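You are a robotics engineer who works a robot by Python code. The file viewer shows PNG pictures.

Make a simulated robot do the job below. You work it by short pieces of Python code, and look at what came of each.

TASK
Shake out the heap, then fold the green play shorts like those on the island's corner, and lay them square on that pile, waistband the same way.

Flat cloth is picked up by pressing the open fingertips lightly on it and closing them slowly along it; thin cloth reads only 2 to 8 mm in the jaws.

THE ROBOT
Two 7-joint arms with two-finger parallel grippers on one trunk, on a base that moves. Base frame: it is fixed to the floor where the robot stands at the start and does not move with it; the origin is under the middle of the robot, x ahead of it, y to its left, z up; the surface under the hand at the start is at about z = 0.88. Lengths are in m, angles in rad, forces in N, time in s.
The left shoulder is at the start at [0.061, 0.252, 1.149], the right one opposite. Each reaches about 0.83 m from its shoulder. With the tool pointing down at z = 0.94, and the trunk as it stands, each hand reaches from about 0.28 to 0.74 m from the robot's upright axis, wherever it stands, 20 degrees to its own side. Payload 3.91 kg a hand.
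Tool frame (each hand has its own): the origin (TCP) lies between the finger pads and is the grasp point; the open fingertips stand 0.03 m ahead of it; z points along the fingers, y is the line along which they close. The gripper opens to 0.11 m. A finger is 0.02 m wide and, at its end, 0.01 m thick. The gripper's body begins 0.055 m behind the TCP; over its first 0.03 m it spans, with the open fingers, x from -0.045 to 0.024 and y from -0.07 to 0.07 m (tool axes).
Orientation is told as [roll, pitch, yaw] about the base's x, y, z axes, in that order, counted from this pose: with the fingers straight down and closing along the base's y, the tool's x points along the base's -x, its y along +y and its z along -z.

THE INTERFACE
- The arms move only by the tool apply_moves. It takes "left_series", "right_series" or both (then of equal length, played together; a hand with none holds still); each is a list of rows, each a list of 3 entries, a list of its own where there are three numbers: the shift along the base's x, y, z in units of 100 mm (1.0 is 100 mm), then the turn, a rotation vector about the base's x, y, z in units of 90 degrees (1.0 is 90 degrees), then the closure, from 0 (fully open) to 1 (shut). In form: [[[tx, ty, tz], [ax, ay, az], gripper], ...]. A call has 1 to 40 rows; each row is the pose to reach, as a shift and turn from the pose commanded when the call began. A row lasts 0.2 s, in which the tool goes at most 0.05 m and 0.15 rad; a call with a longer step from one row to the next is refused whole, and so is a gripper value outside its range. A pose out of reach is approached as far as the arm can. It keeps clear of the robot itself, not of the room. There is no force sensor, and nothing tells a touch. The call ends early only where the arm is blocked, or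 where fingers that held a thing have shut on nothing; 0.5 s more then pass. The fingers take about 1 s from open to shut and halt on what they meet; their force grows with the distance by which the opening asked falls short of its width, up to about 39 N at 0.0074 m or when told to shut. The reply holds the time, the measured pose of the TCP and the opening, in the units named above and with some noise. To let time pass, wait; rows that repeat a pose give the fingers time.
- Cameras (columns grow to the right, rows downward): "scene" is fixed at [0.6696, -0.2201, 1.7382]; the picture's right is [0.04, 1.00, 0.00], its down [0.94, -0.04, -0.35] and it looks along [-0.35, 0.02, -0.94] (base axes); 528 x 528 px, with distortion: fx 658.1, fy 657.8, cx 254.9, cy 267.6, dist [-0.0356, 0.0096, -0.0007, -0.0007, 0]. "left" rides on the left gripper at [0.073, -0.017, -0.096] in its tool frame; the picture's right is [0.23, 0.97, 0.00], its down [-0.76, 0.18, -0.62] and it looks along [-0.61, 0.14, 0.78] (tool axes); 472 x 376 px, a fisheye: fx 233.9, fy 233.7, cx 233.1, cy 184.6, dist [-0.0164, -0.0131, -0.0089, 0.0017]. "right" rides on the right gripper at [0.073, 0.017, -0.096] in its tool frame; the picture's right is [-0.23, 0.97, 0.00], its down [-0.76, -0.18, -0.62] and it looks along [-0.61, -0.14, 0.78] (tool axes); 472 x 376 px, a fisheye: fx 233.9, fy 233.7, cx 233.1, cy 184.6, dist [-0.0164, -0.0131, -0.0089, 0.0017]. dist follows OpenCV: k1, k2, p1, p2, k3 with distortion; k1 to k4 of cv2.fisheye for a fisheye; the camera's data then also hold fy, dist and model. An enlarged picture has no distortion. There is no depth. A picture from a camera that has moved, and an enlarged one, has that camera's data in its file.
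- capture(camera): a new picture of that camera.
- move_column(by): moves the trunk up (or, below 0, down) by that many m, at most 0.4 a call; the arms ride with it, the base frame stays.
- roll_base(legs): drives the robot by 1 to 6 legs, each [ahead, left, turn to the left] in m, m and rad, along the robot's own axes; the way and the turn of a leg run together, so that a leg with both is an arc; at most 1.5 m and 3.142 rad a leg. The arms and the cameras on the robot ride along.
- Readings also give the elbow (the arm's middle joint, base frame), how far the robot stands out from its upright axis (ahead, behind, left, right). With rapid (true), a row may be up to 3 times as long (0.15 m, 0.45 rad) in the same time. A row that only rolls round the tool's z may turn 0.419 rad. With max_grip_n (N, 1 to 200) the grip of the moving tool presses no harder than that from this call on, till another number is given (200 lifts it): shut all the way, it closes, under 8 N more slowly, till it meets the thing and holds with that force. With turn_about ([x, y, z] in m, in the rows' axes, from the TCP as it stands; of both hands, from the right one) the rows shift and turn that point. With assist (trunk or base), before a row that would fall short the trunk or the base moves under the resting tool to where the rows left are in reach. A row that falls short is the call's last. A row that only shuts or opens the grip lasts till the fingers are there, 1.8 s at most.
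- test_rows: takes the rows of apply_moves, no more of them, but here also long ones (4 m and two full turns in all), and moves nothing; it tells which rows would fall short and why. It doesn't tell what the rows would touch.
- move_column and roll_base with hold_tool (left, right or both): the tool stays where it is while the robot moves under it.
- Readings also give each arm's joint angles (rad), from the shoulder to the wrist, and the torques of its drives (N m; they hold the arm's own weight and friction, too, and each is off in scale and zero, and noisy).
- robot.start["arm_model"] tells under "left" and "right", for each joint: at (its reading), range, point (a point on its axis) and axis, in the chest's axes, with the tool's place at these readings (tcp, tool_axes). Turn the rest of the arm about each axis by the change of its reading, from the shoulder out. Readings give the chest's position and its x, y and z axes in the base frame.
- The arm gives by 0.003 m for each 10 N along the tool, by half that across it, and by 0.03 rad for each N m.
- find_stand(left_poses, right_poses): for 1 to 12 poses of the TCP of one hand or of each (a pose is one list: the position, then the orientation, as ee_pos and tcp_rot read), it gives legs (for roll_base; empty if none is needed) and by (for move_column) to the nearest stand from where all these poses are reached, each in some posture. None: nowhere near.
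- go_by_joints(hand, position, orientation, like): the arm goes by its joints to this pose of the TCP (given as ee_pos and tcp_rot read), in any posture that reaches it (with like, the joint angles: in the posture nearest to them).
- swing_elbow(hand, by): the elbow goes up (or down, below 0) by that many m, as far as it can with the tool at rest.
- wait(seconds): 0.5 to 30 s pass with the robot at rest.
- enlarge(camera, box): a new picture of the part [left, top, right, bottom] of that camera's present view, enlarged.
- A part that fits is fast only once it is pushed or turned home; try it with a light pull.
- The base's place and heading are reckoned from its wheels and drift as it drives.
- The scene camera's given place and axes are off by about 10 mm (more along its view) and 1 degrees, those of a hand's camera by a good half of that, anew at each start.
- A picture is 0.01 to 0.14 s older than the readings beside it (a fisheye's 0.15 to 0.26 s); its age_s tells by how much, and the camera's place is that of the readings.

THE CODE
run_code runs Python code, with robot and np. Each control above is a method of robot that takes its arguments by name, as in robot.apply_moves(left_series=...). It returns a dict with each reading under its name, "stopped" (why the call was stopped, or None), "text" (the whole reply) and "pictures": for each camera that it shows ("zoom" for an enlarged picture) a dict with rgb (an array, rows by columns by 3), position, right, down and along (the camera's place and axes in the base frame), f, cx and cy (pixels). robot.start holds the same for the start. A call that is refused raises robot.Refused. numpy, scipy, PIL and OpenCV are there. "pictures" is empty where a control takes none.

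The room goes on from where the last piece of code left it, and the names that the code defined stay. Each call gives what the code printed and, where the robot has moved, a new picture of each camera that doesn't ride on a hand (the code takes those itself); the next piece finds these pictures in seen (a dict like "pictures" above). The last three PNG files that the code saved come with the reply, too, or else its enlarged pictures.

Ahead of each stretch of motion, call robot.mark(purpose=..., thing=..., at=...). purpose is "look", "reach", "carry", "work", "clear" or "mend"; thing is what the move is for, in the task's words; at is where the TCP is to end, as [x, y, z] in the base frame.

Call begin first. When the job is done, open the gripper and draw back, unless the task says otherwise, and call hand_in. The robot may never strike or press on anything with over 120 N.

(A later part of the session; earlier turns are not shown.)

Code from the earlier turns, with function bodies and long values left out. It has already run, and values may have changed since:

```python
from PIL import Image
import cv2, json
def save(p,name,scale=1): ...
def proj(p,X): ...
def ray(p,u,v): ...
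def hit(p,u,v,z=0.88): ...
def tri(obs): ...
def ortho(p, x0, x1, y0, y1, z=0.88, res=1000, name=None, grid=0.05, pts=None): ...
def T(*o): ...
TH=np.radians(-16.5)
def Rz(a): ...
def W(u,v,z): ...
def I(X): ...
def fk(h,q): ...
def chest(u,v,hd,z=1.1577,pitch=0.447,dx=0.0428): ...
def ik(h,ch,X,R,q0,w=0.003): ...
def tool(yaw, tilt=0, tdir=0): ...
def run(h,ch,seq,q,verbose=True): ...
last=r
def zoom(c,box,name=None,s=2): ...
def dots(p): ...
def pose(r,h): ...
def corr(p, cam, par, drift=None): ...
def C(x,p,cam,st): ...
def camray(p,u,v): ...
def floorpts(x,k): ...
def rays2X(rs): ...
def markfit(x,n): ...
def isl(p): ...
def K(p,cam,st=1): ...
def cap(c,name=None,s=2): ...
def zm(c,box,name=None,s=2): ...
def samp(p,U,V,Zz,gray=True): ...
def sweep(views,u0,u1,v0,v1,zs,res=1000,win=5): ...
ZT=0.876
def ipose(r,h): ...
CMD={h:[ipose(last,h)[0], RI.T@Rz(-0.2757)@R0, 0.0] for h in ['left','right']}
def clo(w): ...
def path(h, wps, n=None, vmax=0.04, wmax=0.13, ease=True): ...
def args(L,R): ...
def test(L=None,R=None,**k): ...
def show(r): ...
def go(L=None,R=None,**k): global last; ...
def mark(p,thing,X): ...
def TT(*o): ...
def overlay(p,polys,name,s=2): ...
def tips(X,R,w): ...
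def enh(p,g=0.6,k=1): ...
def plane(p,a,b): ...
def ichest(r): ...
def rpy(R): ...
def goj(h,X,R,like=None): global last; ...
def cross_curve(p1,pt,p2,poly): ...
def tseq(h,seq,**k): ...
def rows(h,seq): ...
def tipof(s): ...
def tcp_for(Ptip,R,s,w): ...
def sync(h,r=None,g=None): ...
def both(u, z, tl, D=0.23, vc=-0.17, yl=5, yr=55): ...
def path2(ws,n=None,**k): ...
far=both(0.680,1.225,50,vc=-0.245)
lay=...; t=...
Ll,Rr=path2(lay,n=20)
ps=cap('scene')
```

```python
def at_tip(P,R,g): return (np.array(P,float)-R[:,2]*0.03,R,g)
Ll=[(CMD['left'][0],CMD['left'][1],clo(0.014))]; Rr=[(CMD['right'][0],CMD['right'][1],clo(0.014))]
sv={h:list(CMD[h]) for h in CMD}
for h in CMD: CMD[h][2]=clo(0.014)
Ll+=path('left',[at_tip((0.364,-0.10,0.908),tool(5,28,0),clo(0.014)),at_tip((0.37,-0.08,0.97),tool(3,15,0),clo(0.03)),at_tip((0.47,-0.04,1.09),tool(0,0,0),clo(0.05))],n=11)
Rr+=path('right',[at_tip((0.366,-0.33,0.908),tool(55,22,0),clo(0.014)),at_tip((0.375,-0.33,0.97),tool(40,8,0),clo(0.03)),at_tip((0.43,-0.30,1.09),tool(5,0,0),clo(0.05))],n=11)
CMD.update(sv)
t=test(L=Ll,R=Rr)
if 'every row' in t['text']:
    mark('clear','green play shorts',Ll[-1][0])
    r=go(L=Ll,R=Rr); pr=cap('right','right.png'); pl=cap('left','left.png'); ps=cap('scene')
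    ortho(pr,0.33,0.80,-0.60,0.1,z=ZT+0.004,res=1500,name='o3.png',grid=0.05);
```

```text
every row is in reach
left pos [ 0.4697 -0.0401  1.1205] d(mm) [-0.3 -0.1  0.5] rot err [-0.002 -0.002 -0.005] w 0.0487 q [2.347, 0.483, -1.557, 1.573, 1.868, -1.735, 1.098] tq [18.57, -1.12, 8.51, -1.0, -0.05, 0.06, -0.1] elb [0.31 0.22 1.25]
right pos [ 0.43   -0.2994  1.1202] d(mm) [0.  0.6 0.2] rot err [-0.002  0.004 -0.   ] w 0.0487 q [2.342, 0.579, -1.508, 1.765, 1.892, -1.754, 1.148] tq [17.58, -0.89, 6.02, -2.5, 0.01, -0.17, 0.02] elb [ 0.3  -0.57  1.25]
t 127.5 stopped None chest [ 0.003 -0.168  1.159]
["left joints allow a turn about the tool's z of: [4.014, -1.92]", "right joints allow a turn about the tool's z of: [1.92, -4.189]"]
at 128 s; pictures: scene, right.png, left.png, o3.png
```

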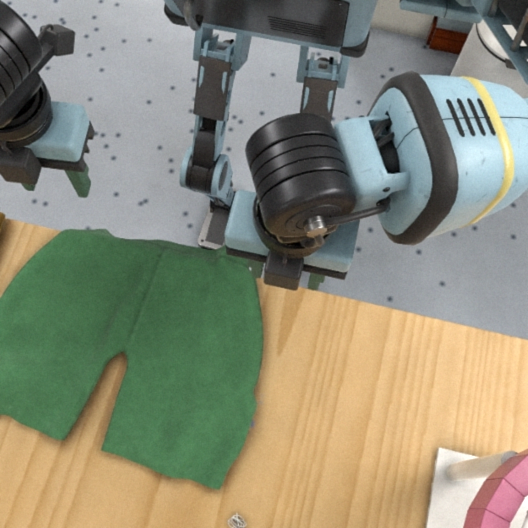

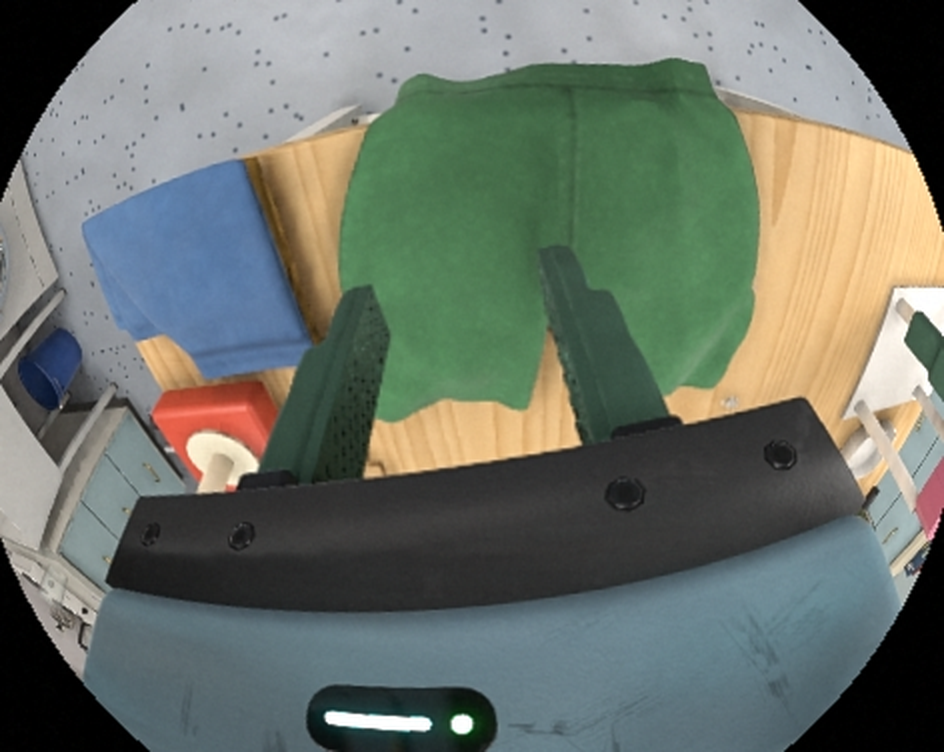

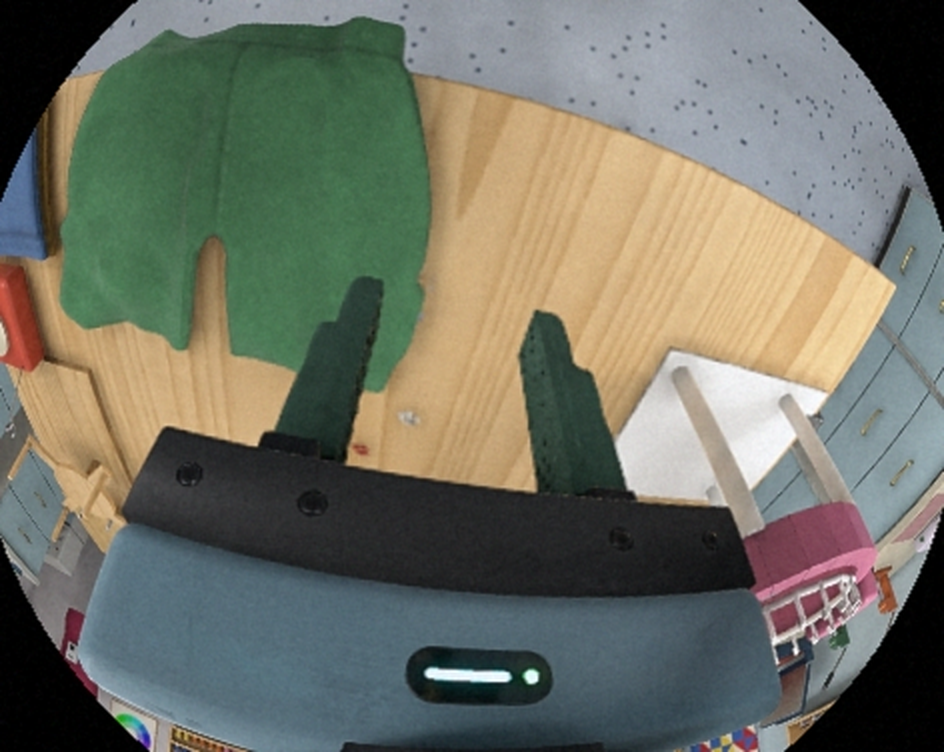

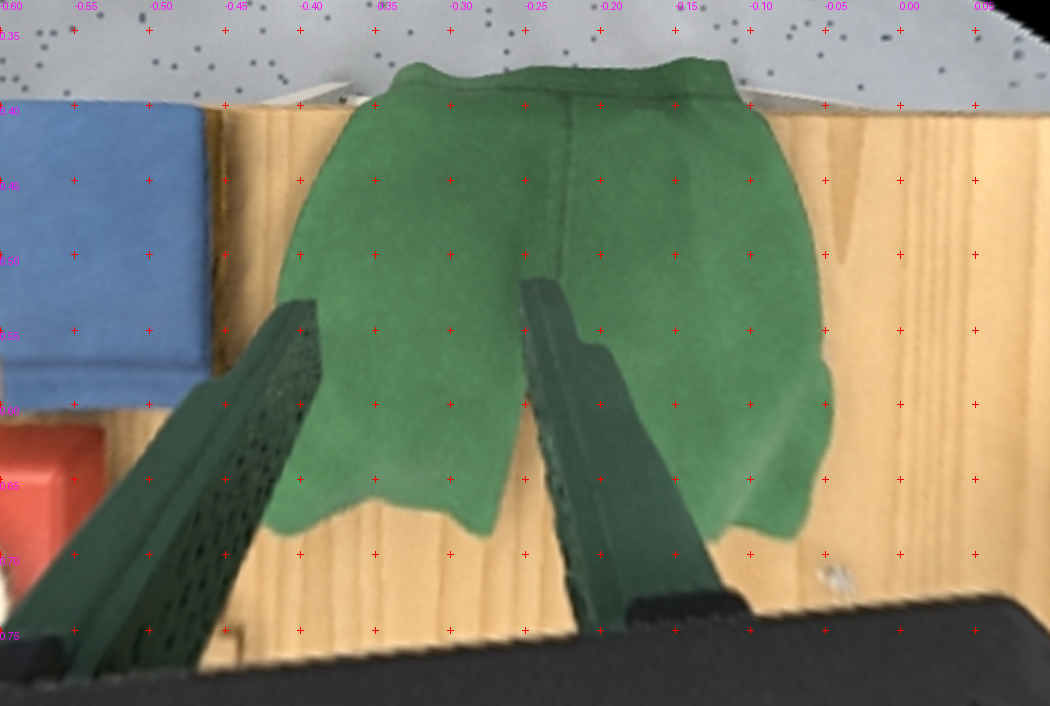

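```python
zs=zm('scene',[0,220,290,510]); zl=zm('left',[20,80,220,210]); zr=zm('right',[175,120,390,225])
enh(zs,0.9,1.5).resize((1056,1056),Image.LANCZOS).save('z1.png'); enh(zl,0.8,1.5).resize((944,944),Image.LANCZOS).save('z2.png'); enh(zr,0.8,1.5).resize((944,944),Image.LANCZOS).save('z3.png')
```

```text
at 128 s; pictures: z1.png, z2.png, z3.png
```

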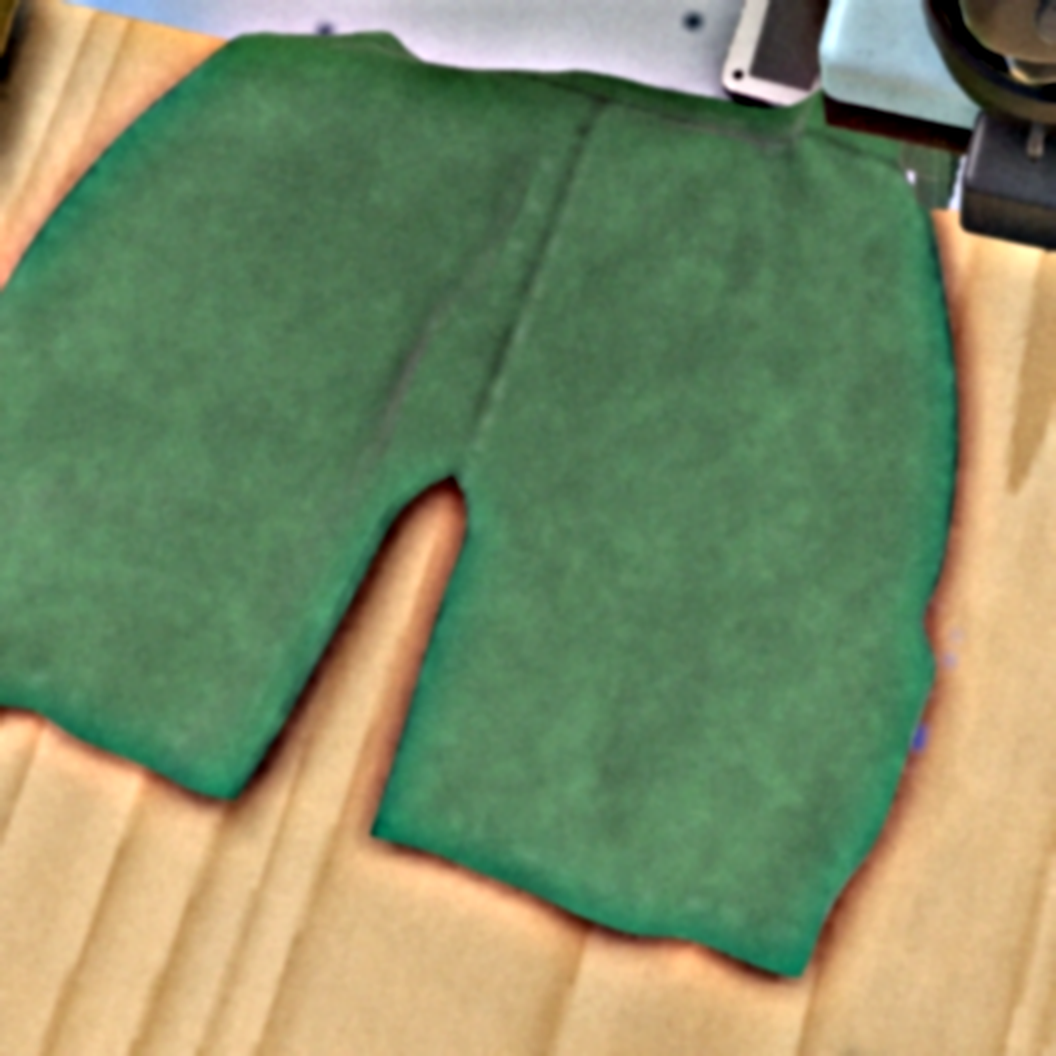

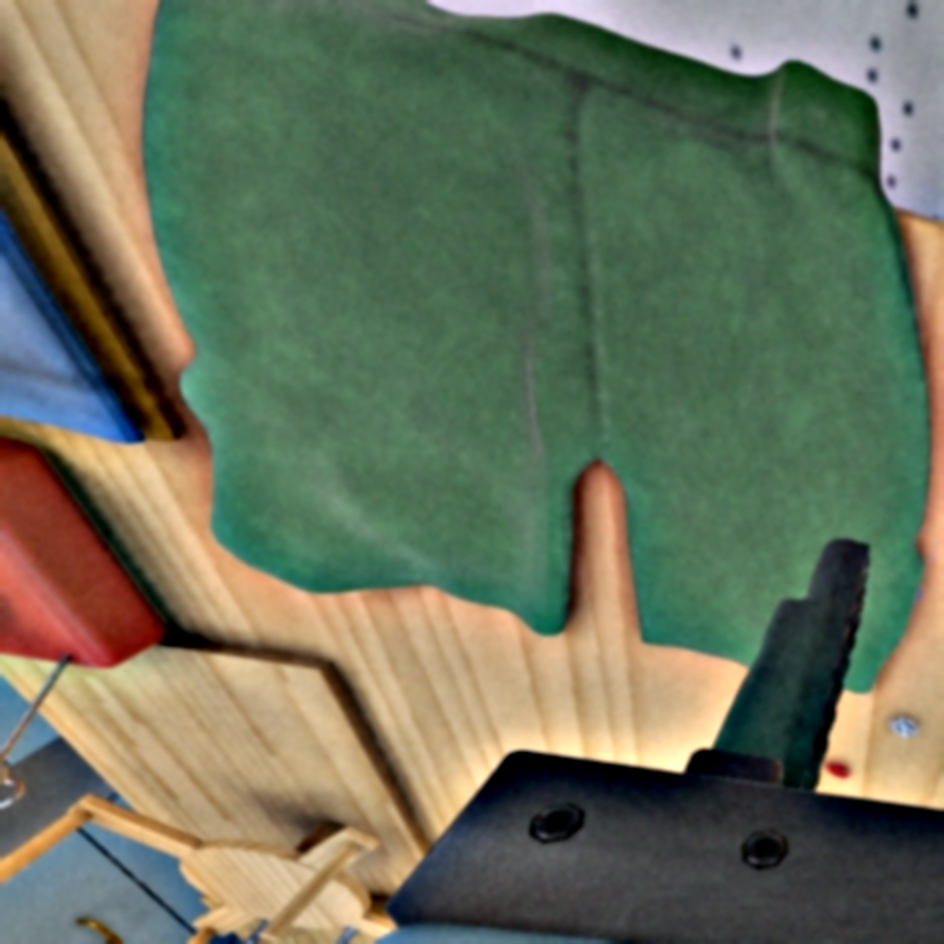

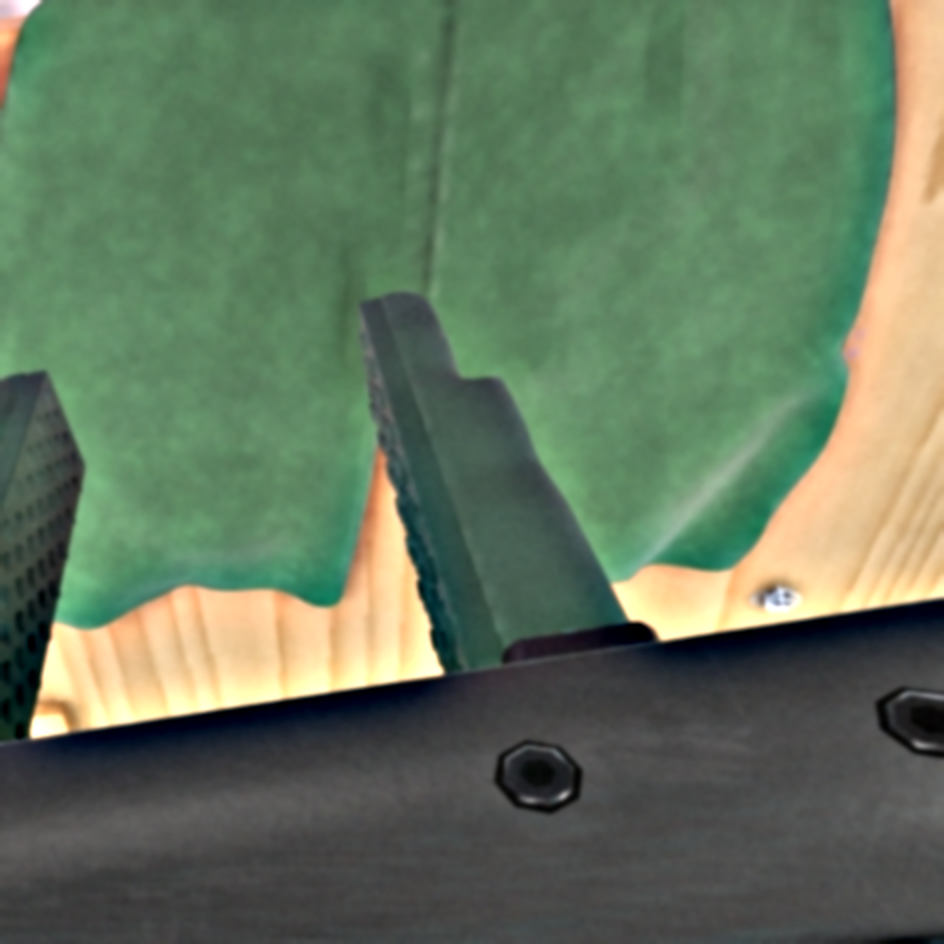

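```python
U,V,H,Q=sweep([zs,zl,zr],0.40,0.72,-0.46,-0.02,np.arange(0.870,0.915,0.0005),res=1000,win=5)
hm=cv2.applyColorMap(np.clip((H-0.872)/0.04*255,0,255).astype(np.uint8),cv2.COLORMAP_JET)[...,::-1].copy(); hm[Q<0.12]//=3
Image.fromarray(hm).resize((hm.shape[1]*2,hm.shape[0]*2),0).save('h.png')
a=ortho(pl,0.33,0.76,-0.50,0.0,z=ZT+0.005,res=1800,name='o1.png',grid=0.05)
a=ortho(ps,0.33,0.76,-0.50,0.0,z=ZT+0.005,res=1800,name='o2.png',grid=0.05)
print('R hem inner',TT((zs,232,800),(zl,555,635),(zr,335,607)))
print('L hem inner',TT((zs,373,836),(zl,642,642)))
print('L hem outer',TT((zs,800,977),(zl,868,692),(zr,735,570)))
print('L kink',TT((zs,934,660),(zr,848,375)))
print('crotch',TT((zs,453,475),(zl,600,460)))
print('R hem outer',TT((zl,310,592),(zr,92,628)))
print('band L',TT((pl,404,27),(pr,706,66)),'band R',TT((pl,170,30),(pr,415,74)),'centre',TT((pl,238,47),(pr,572,87)))
```

```text
R hem inner (array([ 0.6807, -0.2724,  0.8927]), [array([-4.3, -0.9]), array([ 1.8, -1.7]), array([1.7, 1.7])])
L hem inner (array([ 0.6807, -0.2204,  0.8892]), [array([-1.2, -0.7]), array([0.8, 0.2])])
L hem outer (array([ 0.6929, -0.067 ,  0.8835]), [array([-1.2,  0.6]), array([ 0.5, -2.2]), array([1.1, 2.7])])
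L kink (array([ 0.5787, -0.0464,  0.8825]), [array([-0.5,  0.3]), array([ 0.5, -0.3])])
crotch (array([ 0.5544, -0.2295,  0.8892]), [array([0.1, 0.1]), array([-0.1, -0. ])])
R hem outer (array([ 0.6631, -0.3967,  0.9097]), [array([ 1. , -2.4]), array([0., 3.])])
band L (array([ 0.3736, -0.1037,  0.8585]), [array([ 0.2, -0.5]), array([-0. ,  0.5])]) band R (array([ 0.3742, -0.3305,  0.824 ]), [array([ 0.2, -0.7]), array([0. , 0.9])]) centre (array([ 0.3948, -0.2208,  0.8836]), [array([ 0.5, -1.8]), array([0., 2.])])
at 128 s; pictures: h.png, o1.png, o2.png
```

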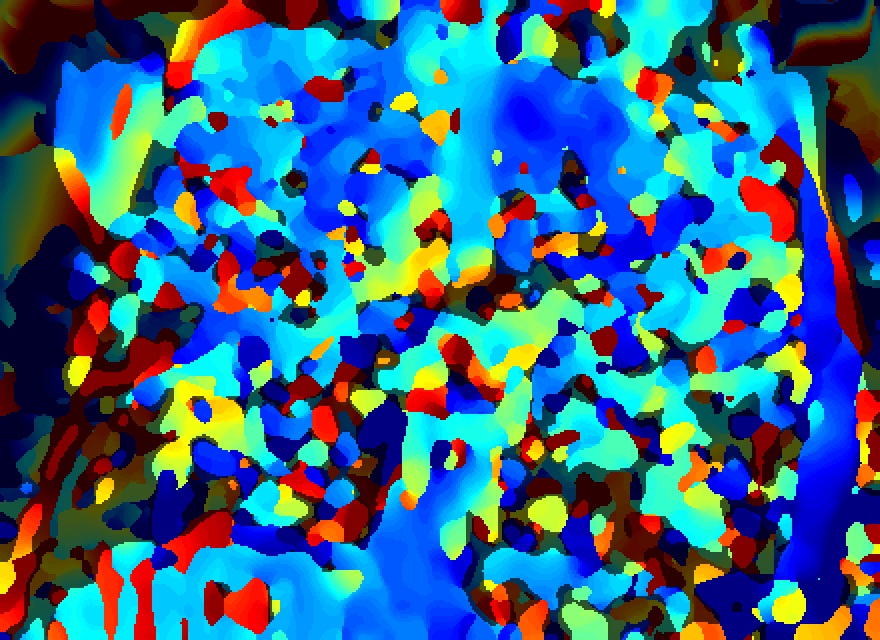

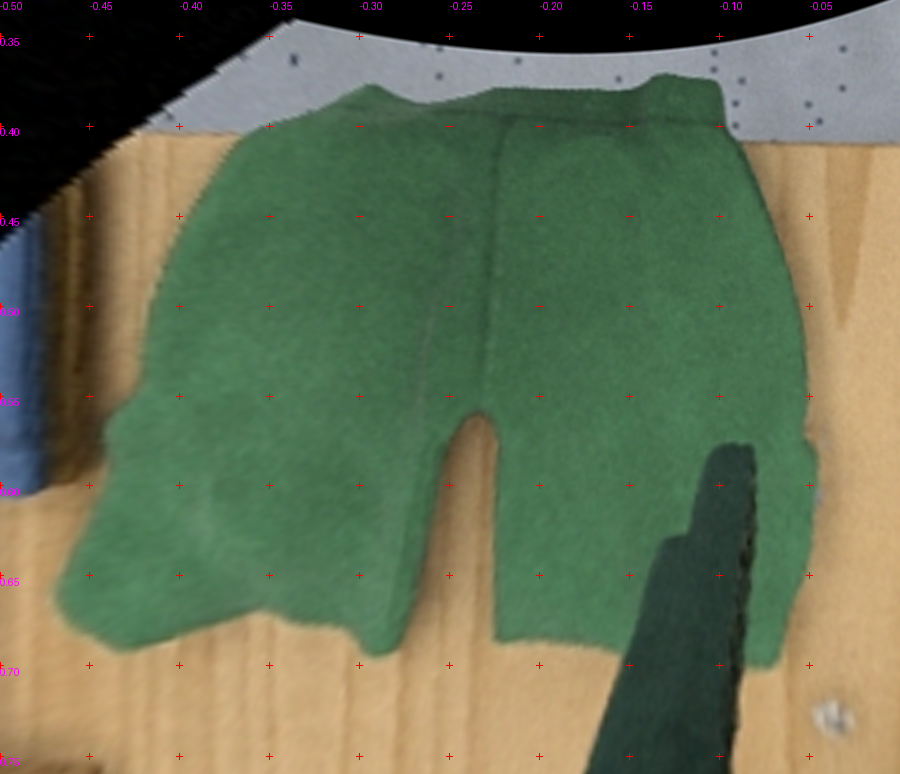

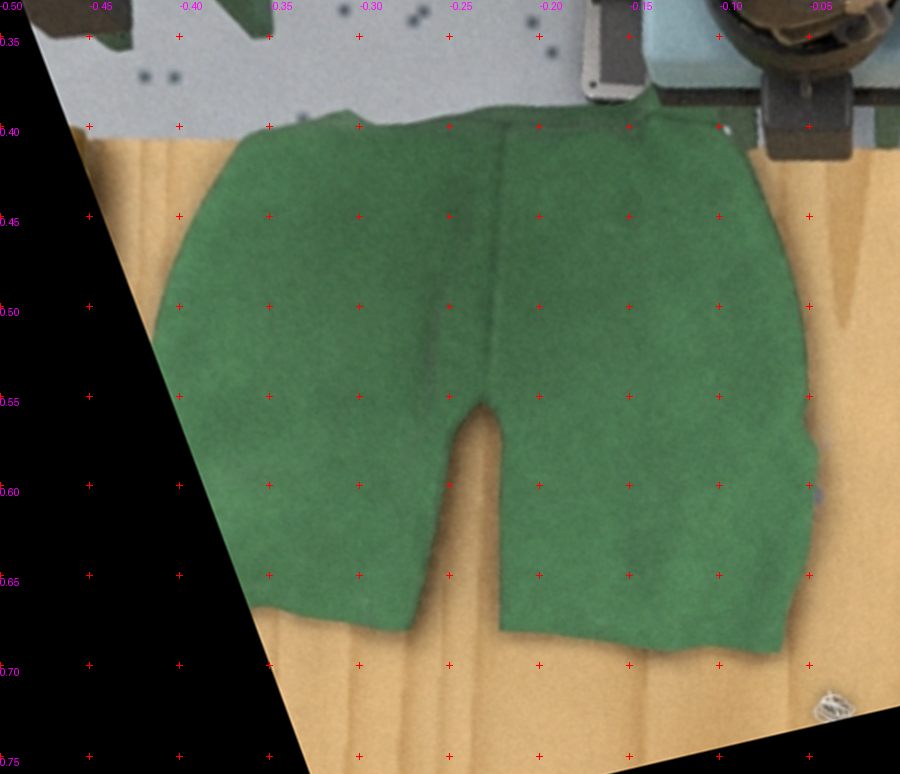

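```python
def segd(a,b,c,d):
    t=np.linspace(0,1,15)[:,None]; A_=a+t*(b-a); B_=c+t*(d-c); return np.sqrt(((A_[:,None]-B_[None])**2).sum(-1)).min()
def arm_geo(h,ch,X,R):
    # wrist centre, and elbow chosen high and outward
    c,Rc=ch; s=1 if h=='left' else -1; S=c+Rc@np.array([0.02,s*0.252,0]); Wr=np.array(X)-R[:,2]*0.19
    d=np.linalg.norm(Wr-S); l1,l2=0.334,0.309
    if d>l1+l2-0.004: return d,S,S+(Wr-S)*l1/d,Wr
    n=(Wr-S)/d; a=(l1*l1-l2*l2+d*d)/(2*d); r=np.sqrt(max(l1*l1-a*a,0))
    o=s*np.cross([0,0,1],n); o/=np.linalg.norm(o); o=o+np.array([0,0,0.25]); o-=n*(o@n); o/=np.linalg.norm(o)
    return d,S,S+n*a+o*r,Wr
zf=ZT+0.034
Lp=[(0.665,-0.07,zf),(0.655,-0.24,zf+0.12),(0.641,-0.415,zf+0.005)]; Rp=[(0.44,-0.09,zf),(0.43,-0.23,zf+0.10),(0.421,-0.365,zf+0.005)]
res_=[]
for bu in (0.0,0.04,0.08):
  for bv in (-0.1,-0.15,-0.2,-0.25):
    for hd_ in (-25,-35,-45):
        c=chest(bu,bv,np.radians(hd_)); dl=[];dr=[];cl=[];bd=[]
        for a,b in zip(Lp,Rp):
            d1,S1,E1,W1=arm_geo('left',c,a,tool(0)); d2,S2,E2,W2=arm_geo('right',c,b,tool(0))
            dl.append(d1);dr.append(d2)
            cl.append(min(segd(p,q,r_,s_) for p,q in ((S1,E1),(E1,W1),(W1,np.array(a))) for r_,s_ in ((E2,W2),(W2,np.array(b)))))
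            bd.append(min(segd(c[0],c[0]-[0,0,0.3],E2,W2),segd(c[0],c[0]+[0,0,0.1],E1,W1)))
        res_.append((bu,bv,hd_,max(dl),min(dl),max(dr),min(dr),min(cl),min(bd)))
for r_ in res_:
    if r_[3]<0.635 and r_[5]<0.635: print(np.round(r_,3))
```

```text
[  0.     -0.1   -45.      0.617   0.459   0.622   0.56    0.176   0.219]
[  0.     -0.15  -35.      0.626   0.482   0.616   0.518   0.161   0.238]
[ 4.00e-02 -1.00e-01 -4.50e+01  5.91e-01  4.20e-01  5.85e-01  5.20e-01
  1.98e-01  2.51e-01]
[  0.04   -0.15  -35.      0.598   0.443   0.581   0.478   0.189   0.262]
[ 4.00e-02 -1.50e-01 -4.50e+01  5.53e-01  4.10e-01  6.07e-01  5.18e-01
  1.80e-01  2.12e-01]
[  0.04   -0.2   -25.      0.608   0.472   0.582   0.444   0.175   0.272]
[  0.04   -0.2   -35.      0.563   0.435   0.609   0.484   0.185   0.22 ]
[ 4.00e-02 -2.00e-01 -4.50e+01  5.18e-01  4.07e-01  6.31e-01  5.21e-01
  1.45e-01  1.60e-01]
[  0.04   -0.25  -25.      0.575   0.467   0.615   0.456   0.185   0.226]
[  0.08   -0.1   -35.      0.611   0.418   0.522   0.439   0.194   0.283]
[  0.08   -0.1   -45.      0.566   0.382   0.549   0.48    0.188   0.257]
[  0.08   -0.15  -25.      0.617   0.444   0.52    0.397   0.182   0.29 ]
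[  0.08   -0.15  -35.      0.572   0.404   0.548   0.439   0.193   0.264]
[  0.08   -0.15  -45.      0.527   0.371   0.572   0.478   0.158   0.231]
[  0.08   -0.2   -25.      0.58    0.432   0.552   0.405   0.196   0.272]
[  0.08   -0.2   -35.      0.535   0.396   0.577   0.445   0.166   0.236]
[  0.08   -0.2   -45.      0.49    0.367   0.598   0.481   0.134   0.195]
[  0.08   -0.25  -25.      0.545   0.427   0.586   0.419   0.174   0.242]
[  0.08   -0.25  -35.      0.5     0.394   0.608   0.456   0.145   0.194]
[  0.08   -0.25  -45.      0.456   0.37    0.627   0.49    0.098   0.144]
at 128 s; pictures: none, as the robot has not moved
```

```python
for z in (1.0,1.03,1.06,1.09,1.12):
    print(z,[np.round(hit(ps,u,v,z)[:2],2) for u,v in [(468,525),(485,482),(505,463),(527,450)]],[np.round(hit(pl,u/2,v/2,z)[:2],2) for u,v in [(748,540),(800,512),(850,503)]])
print('post top',TT((ps,1020,912),(pl,752,528)))
```

```text
1.0 [array([0.67, 0.2 ]), array([0.62, 0.21]), array([0.6 , 0.23]), array([0.58, 0.25])] [array([0.74, 0.36]), array([0.68, 0.41]), array([0.67, 0.51])]
1.03 [array([0.67, 0.19]), array([0.63, 0.2 ]), array([0.6 , 0.22]), array([0.58, 0.24])] [array([0.69, 0.3 ]), array([0.64, 0.34]), array([0.63, 0.44])]
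1.06 [array([0.67, 0.18]), array([0.63, 0.19]), array([0.61, 0.21]), array([0.59, 0.23])] [array([0.64, 0.25]), array([0.6 , 0.28]), array([0.59, 0.36])]
1.09 [array([0.67, 0.17]), array([0.63, 0.18]), array([0.61, 0.2 ]), array([0.59, 0.22])] [array([0.59, 0.19]), array([0.56, 0.22]), array([0.55, 0.28])]
1.12 [array([0.68, 0.16]), array([0.64, 0.17]), array([0.62, 0.19]), array([0.6 , 0.21])] [array([0.55, 0.13]), array([0.52, 0.15]), array([0.51, 0.2 ])]
post top (array([0.6019, 0.21  , 1.0734]), [array([-0.9,  0.5]), array([ 0.6, -0.1])])
at 128 s; pictures: none, as the robot has not moved
```

```python
def base_to(u,v,hd,**k):
    global last
    x0,y0,h0=last['robot x, y, heading']; tgt=W(u,v,0); dth=np.radians(hd)+TH-h0
    d=Rz(-h0-dth/2)@(tgt-np.array([x0,y0,0])); d/=np.sinc(dth/2/np.pi)
    c0=ichest(last)
    r=robot.roll_base(legs=[[float(d[0]),float(d[1]),float(dth)]],**k); last=r
    c1=ichest(r); dR=Rz(np.arctan2(c1[1][1,1],c1[1][0,1])-np.arctan2(c0[1][1,1],c0[1][0,1]))
    for h in CMD:
        held=k.get('hold_tool') in (h,'both')
        CMD[h]=[ipose(r,h)[0],CMD[h][1] if held else dR@CMD[h][1],CMD[h][2]]
    show(r); print(r['robot x, y, heading'],np.round(I(list(r['robot x, y, heading'][:2])+[0]),3),r['stopped']); return r
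mark('reach','hem of the green play shorts',(0.557,-0.32,1.12))
r=base_to(0.05,-0.185,-30)
pl2=cap('left','left.png'); pr2=cap('right','right.png'); ps2=cap('scene')
```

```text
left pos [ 0.5539 -0.3286  1.12  ] d(mm) [0. 0. 0.] rot err [-0.001 -0.003 -0.005] w 0.0487 q [2.349, 0.485, -1.557, 1.574, 1.866, -1.735, 1.1] tq [18.48, -1.43, 9.33, -1.27, 0.18, -0.01, -0.15] elb [ 0.54 -0.03  1.25]
right pos [ 0.39   -0.5342  1.1198] d(mm) [0. 0. 0.] rot err [-0.001  0.003  0.001] w 0.0487 q [2.342, 0.583, -1.508, 1.77, 1.89, -1.752, 1.148] tq [17.5, -1.84, 6.24, -3.09, 0.13, -0.23, -0.04] elb [ 0.14 -0.71  1.25]
t 130.2 stopped None chest [ 0.085 -0.208  1.159]
[-0.0065, -0.1932, -0.793] [ 0.049 -0.187  0.   ] None
at 130 s; pictures: scene, left.png, right.png
```

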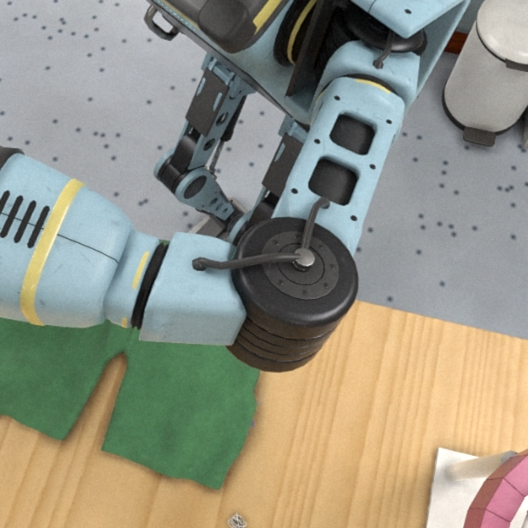

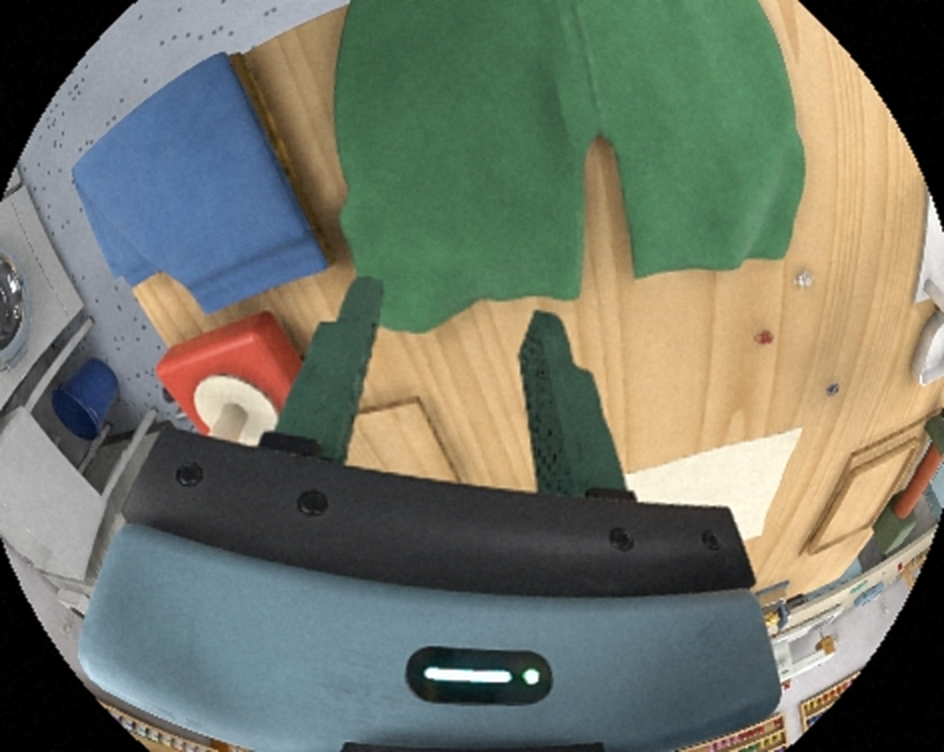

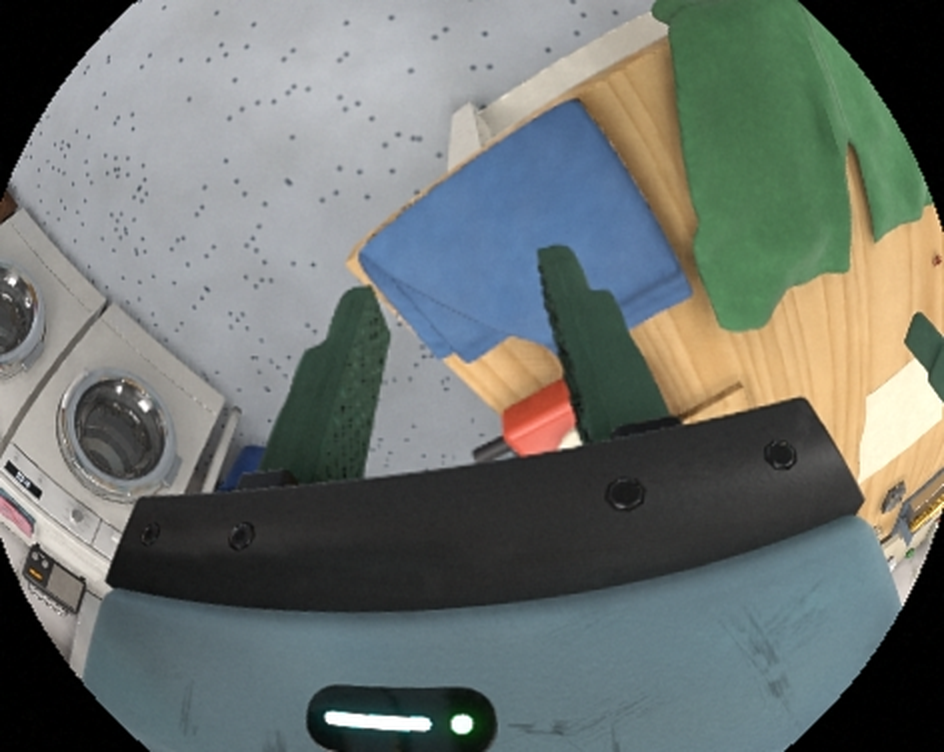

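```python
zl=zm('left',[150,60,310,190],'z1.png'); zr=zm('right',[320,70,440,185],'z2.png')
LM={'white':(0.724,-0.0367,0.882),'w1':(0.5925,-0.4522,0.8987),'w2':(0.5902,-0.5814,0.8991),'h1':(0.5337,-0.6496,0.8953),'crotch':(0.5544,-0.2295,0.8892),'Lhi':(0.6807,-0.2204,0.8892)}
for nm,p,u,v in [('white',pl2,803,279),('w1',pl2,327,267),('w2',pl2,207,311),('crotch',pl2,599,136),('Lhi',pl2,636,279),('w1',pr2,691,297),('h1',pr2,468,362),('crotch',pr2,850,142),('Lhi',pr2,876,241)]:
    print(nm,np.round((hit(p,u/2-.25,v/2-.25,LM[nm][2])-LM[nm])*1000,1))
```

```text
white [-2.   4.6  0. ]
w1 [0.3 2.2 0. ]
w2 [0.6 4.  0. ]
crotch [-0.1  1.8  0. ]
Lhi [-2.2  3.8  0. ]
w1 [-2.9  2.4  0. ]
h1 [0.1 8.6 0. ]
crotch [-10.   -2.6   0. ]
Lhi [-18.5  -3.    0. ]
at 130 s; pictures: z1.png, z2.png
```

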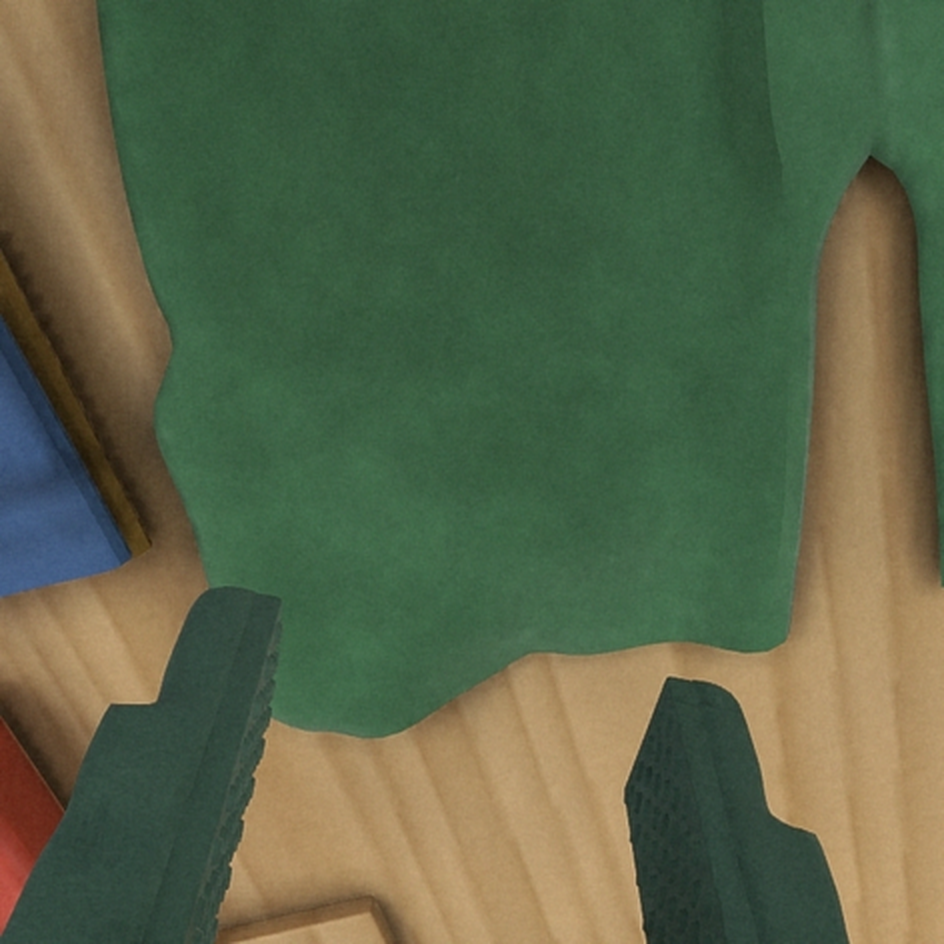

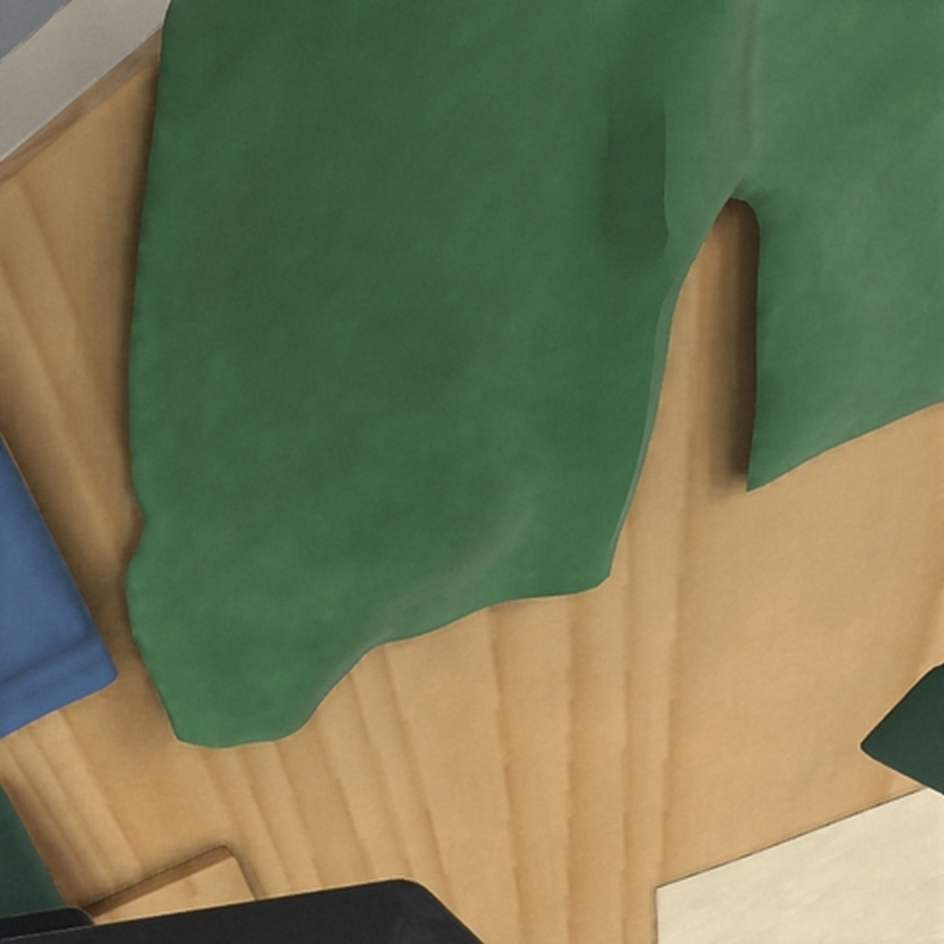

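```python
XL=np.array([0.70,-0.335,0.965]); RL=tool(-184,14,176)
Ll=path('left',[((0.65,-0.33,1.06),tool(-120,4,176),clo(0.05)),(XL,RL,clo(0.05))],wmax=0.145); print(len(Ll))
t=test(L=Ll)
if 'every row' in t['text']:
    mark('reach','hem of the green play shorts, right leg',XL)
    r=go(L=Ll); pl=cap('left','left.png'); zl=zm('left',[100,30,400,230]); enh(zl,0.7,0.7).resize((944,944),Image.LANCZOS).save('z1.png')
```

```text
22
every row is in reach
left pos [ 0.6997 -0.3351  0.9654] d(mm) [-0.3 -0.1  0.4] rot err [-0.003  0.004 -0.006] w 0.0487 q [1.963, 0.239, -1.449, 0.651, 1.646, -1.765, -2.281] tq [22.22, -0.77, 5.91, 1.7, 0.19, -0.23, -0.12] elb [ 0.54 -0.11  1.14]
right pos [ 0.3896 -0.5338  1.1202] d(mm) [-0.4  0.4  0.4] rot err [-0.001  0.003  0.001] w 0.0487 q [2.33, 0.583, -1.513, 1.772, 1.885, -1.745, 1.147] tq [17.05, -1.1, 6.45, -2.68, 0.12, -0.19, -0.01] elb [ 0.14 -0.71  1.25]
t 134.9 stopped None chest [ 0.084 -0.207  1.163]
["left joints allow a turn about the tool's z of: [0.698, -5.236]"]
at 135 s; pictures: scene, left.png, z1.png
```

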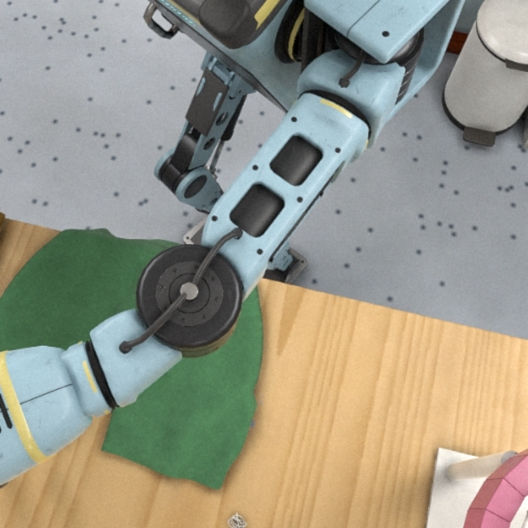

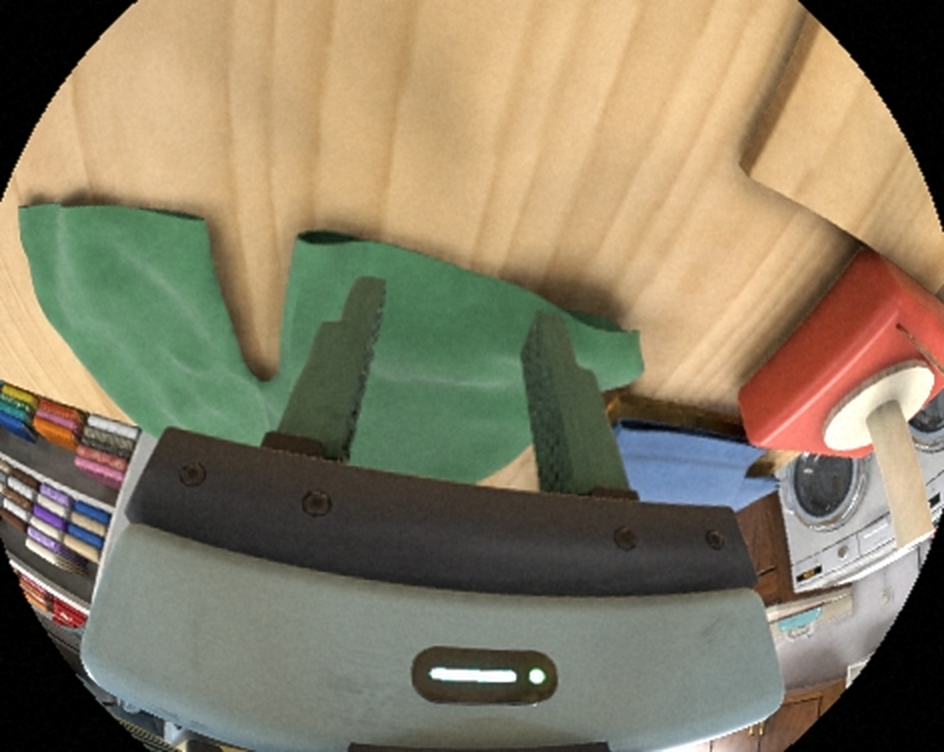

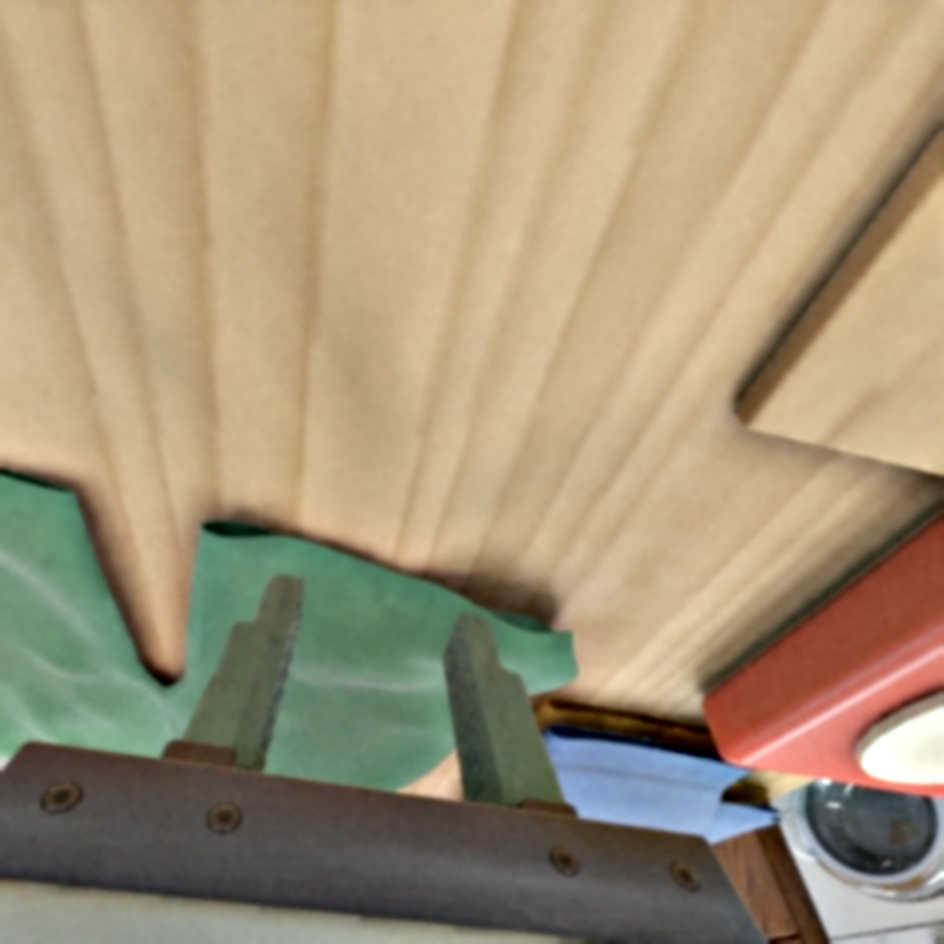

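```python
za=zm('left',[235,115,335,215]); zb=zm('left',[5,80,125,200]); zc=zm('left',[130,95,270,215])
enh(za,0.55,0.5).resize((944,944),Image.LANCZOS).save('z1.png'); enh(zb,0.6,0.5).resize((944,944),Image.LANCZOS).save('z2.png'); enh(zc,0.6,0.5).resize((944,944),Image.LANCZOS).save('z3.png')
```

```text
at 135 s; pictures: z1.png, z2.png, z3.png
```

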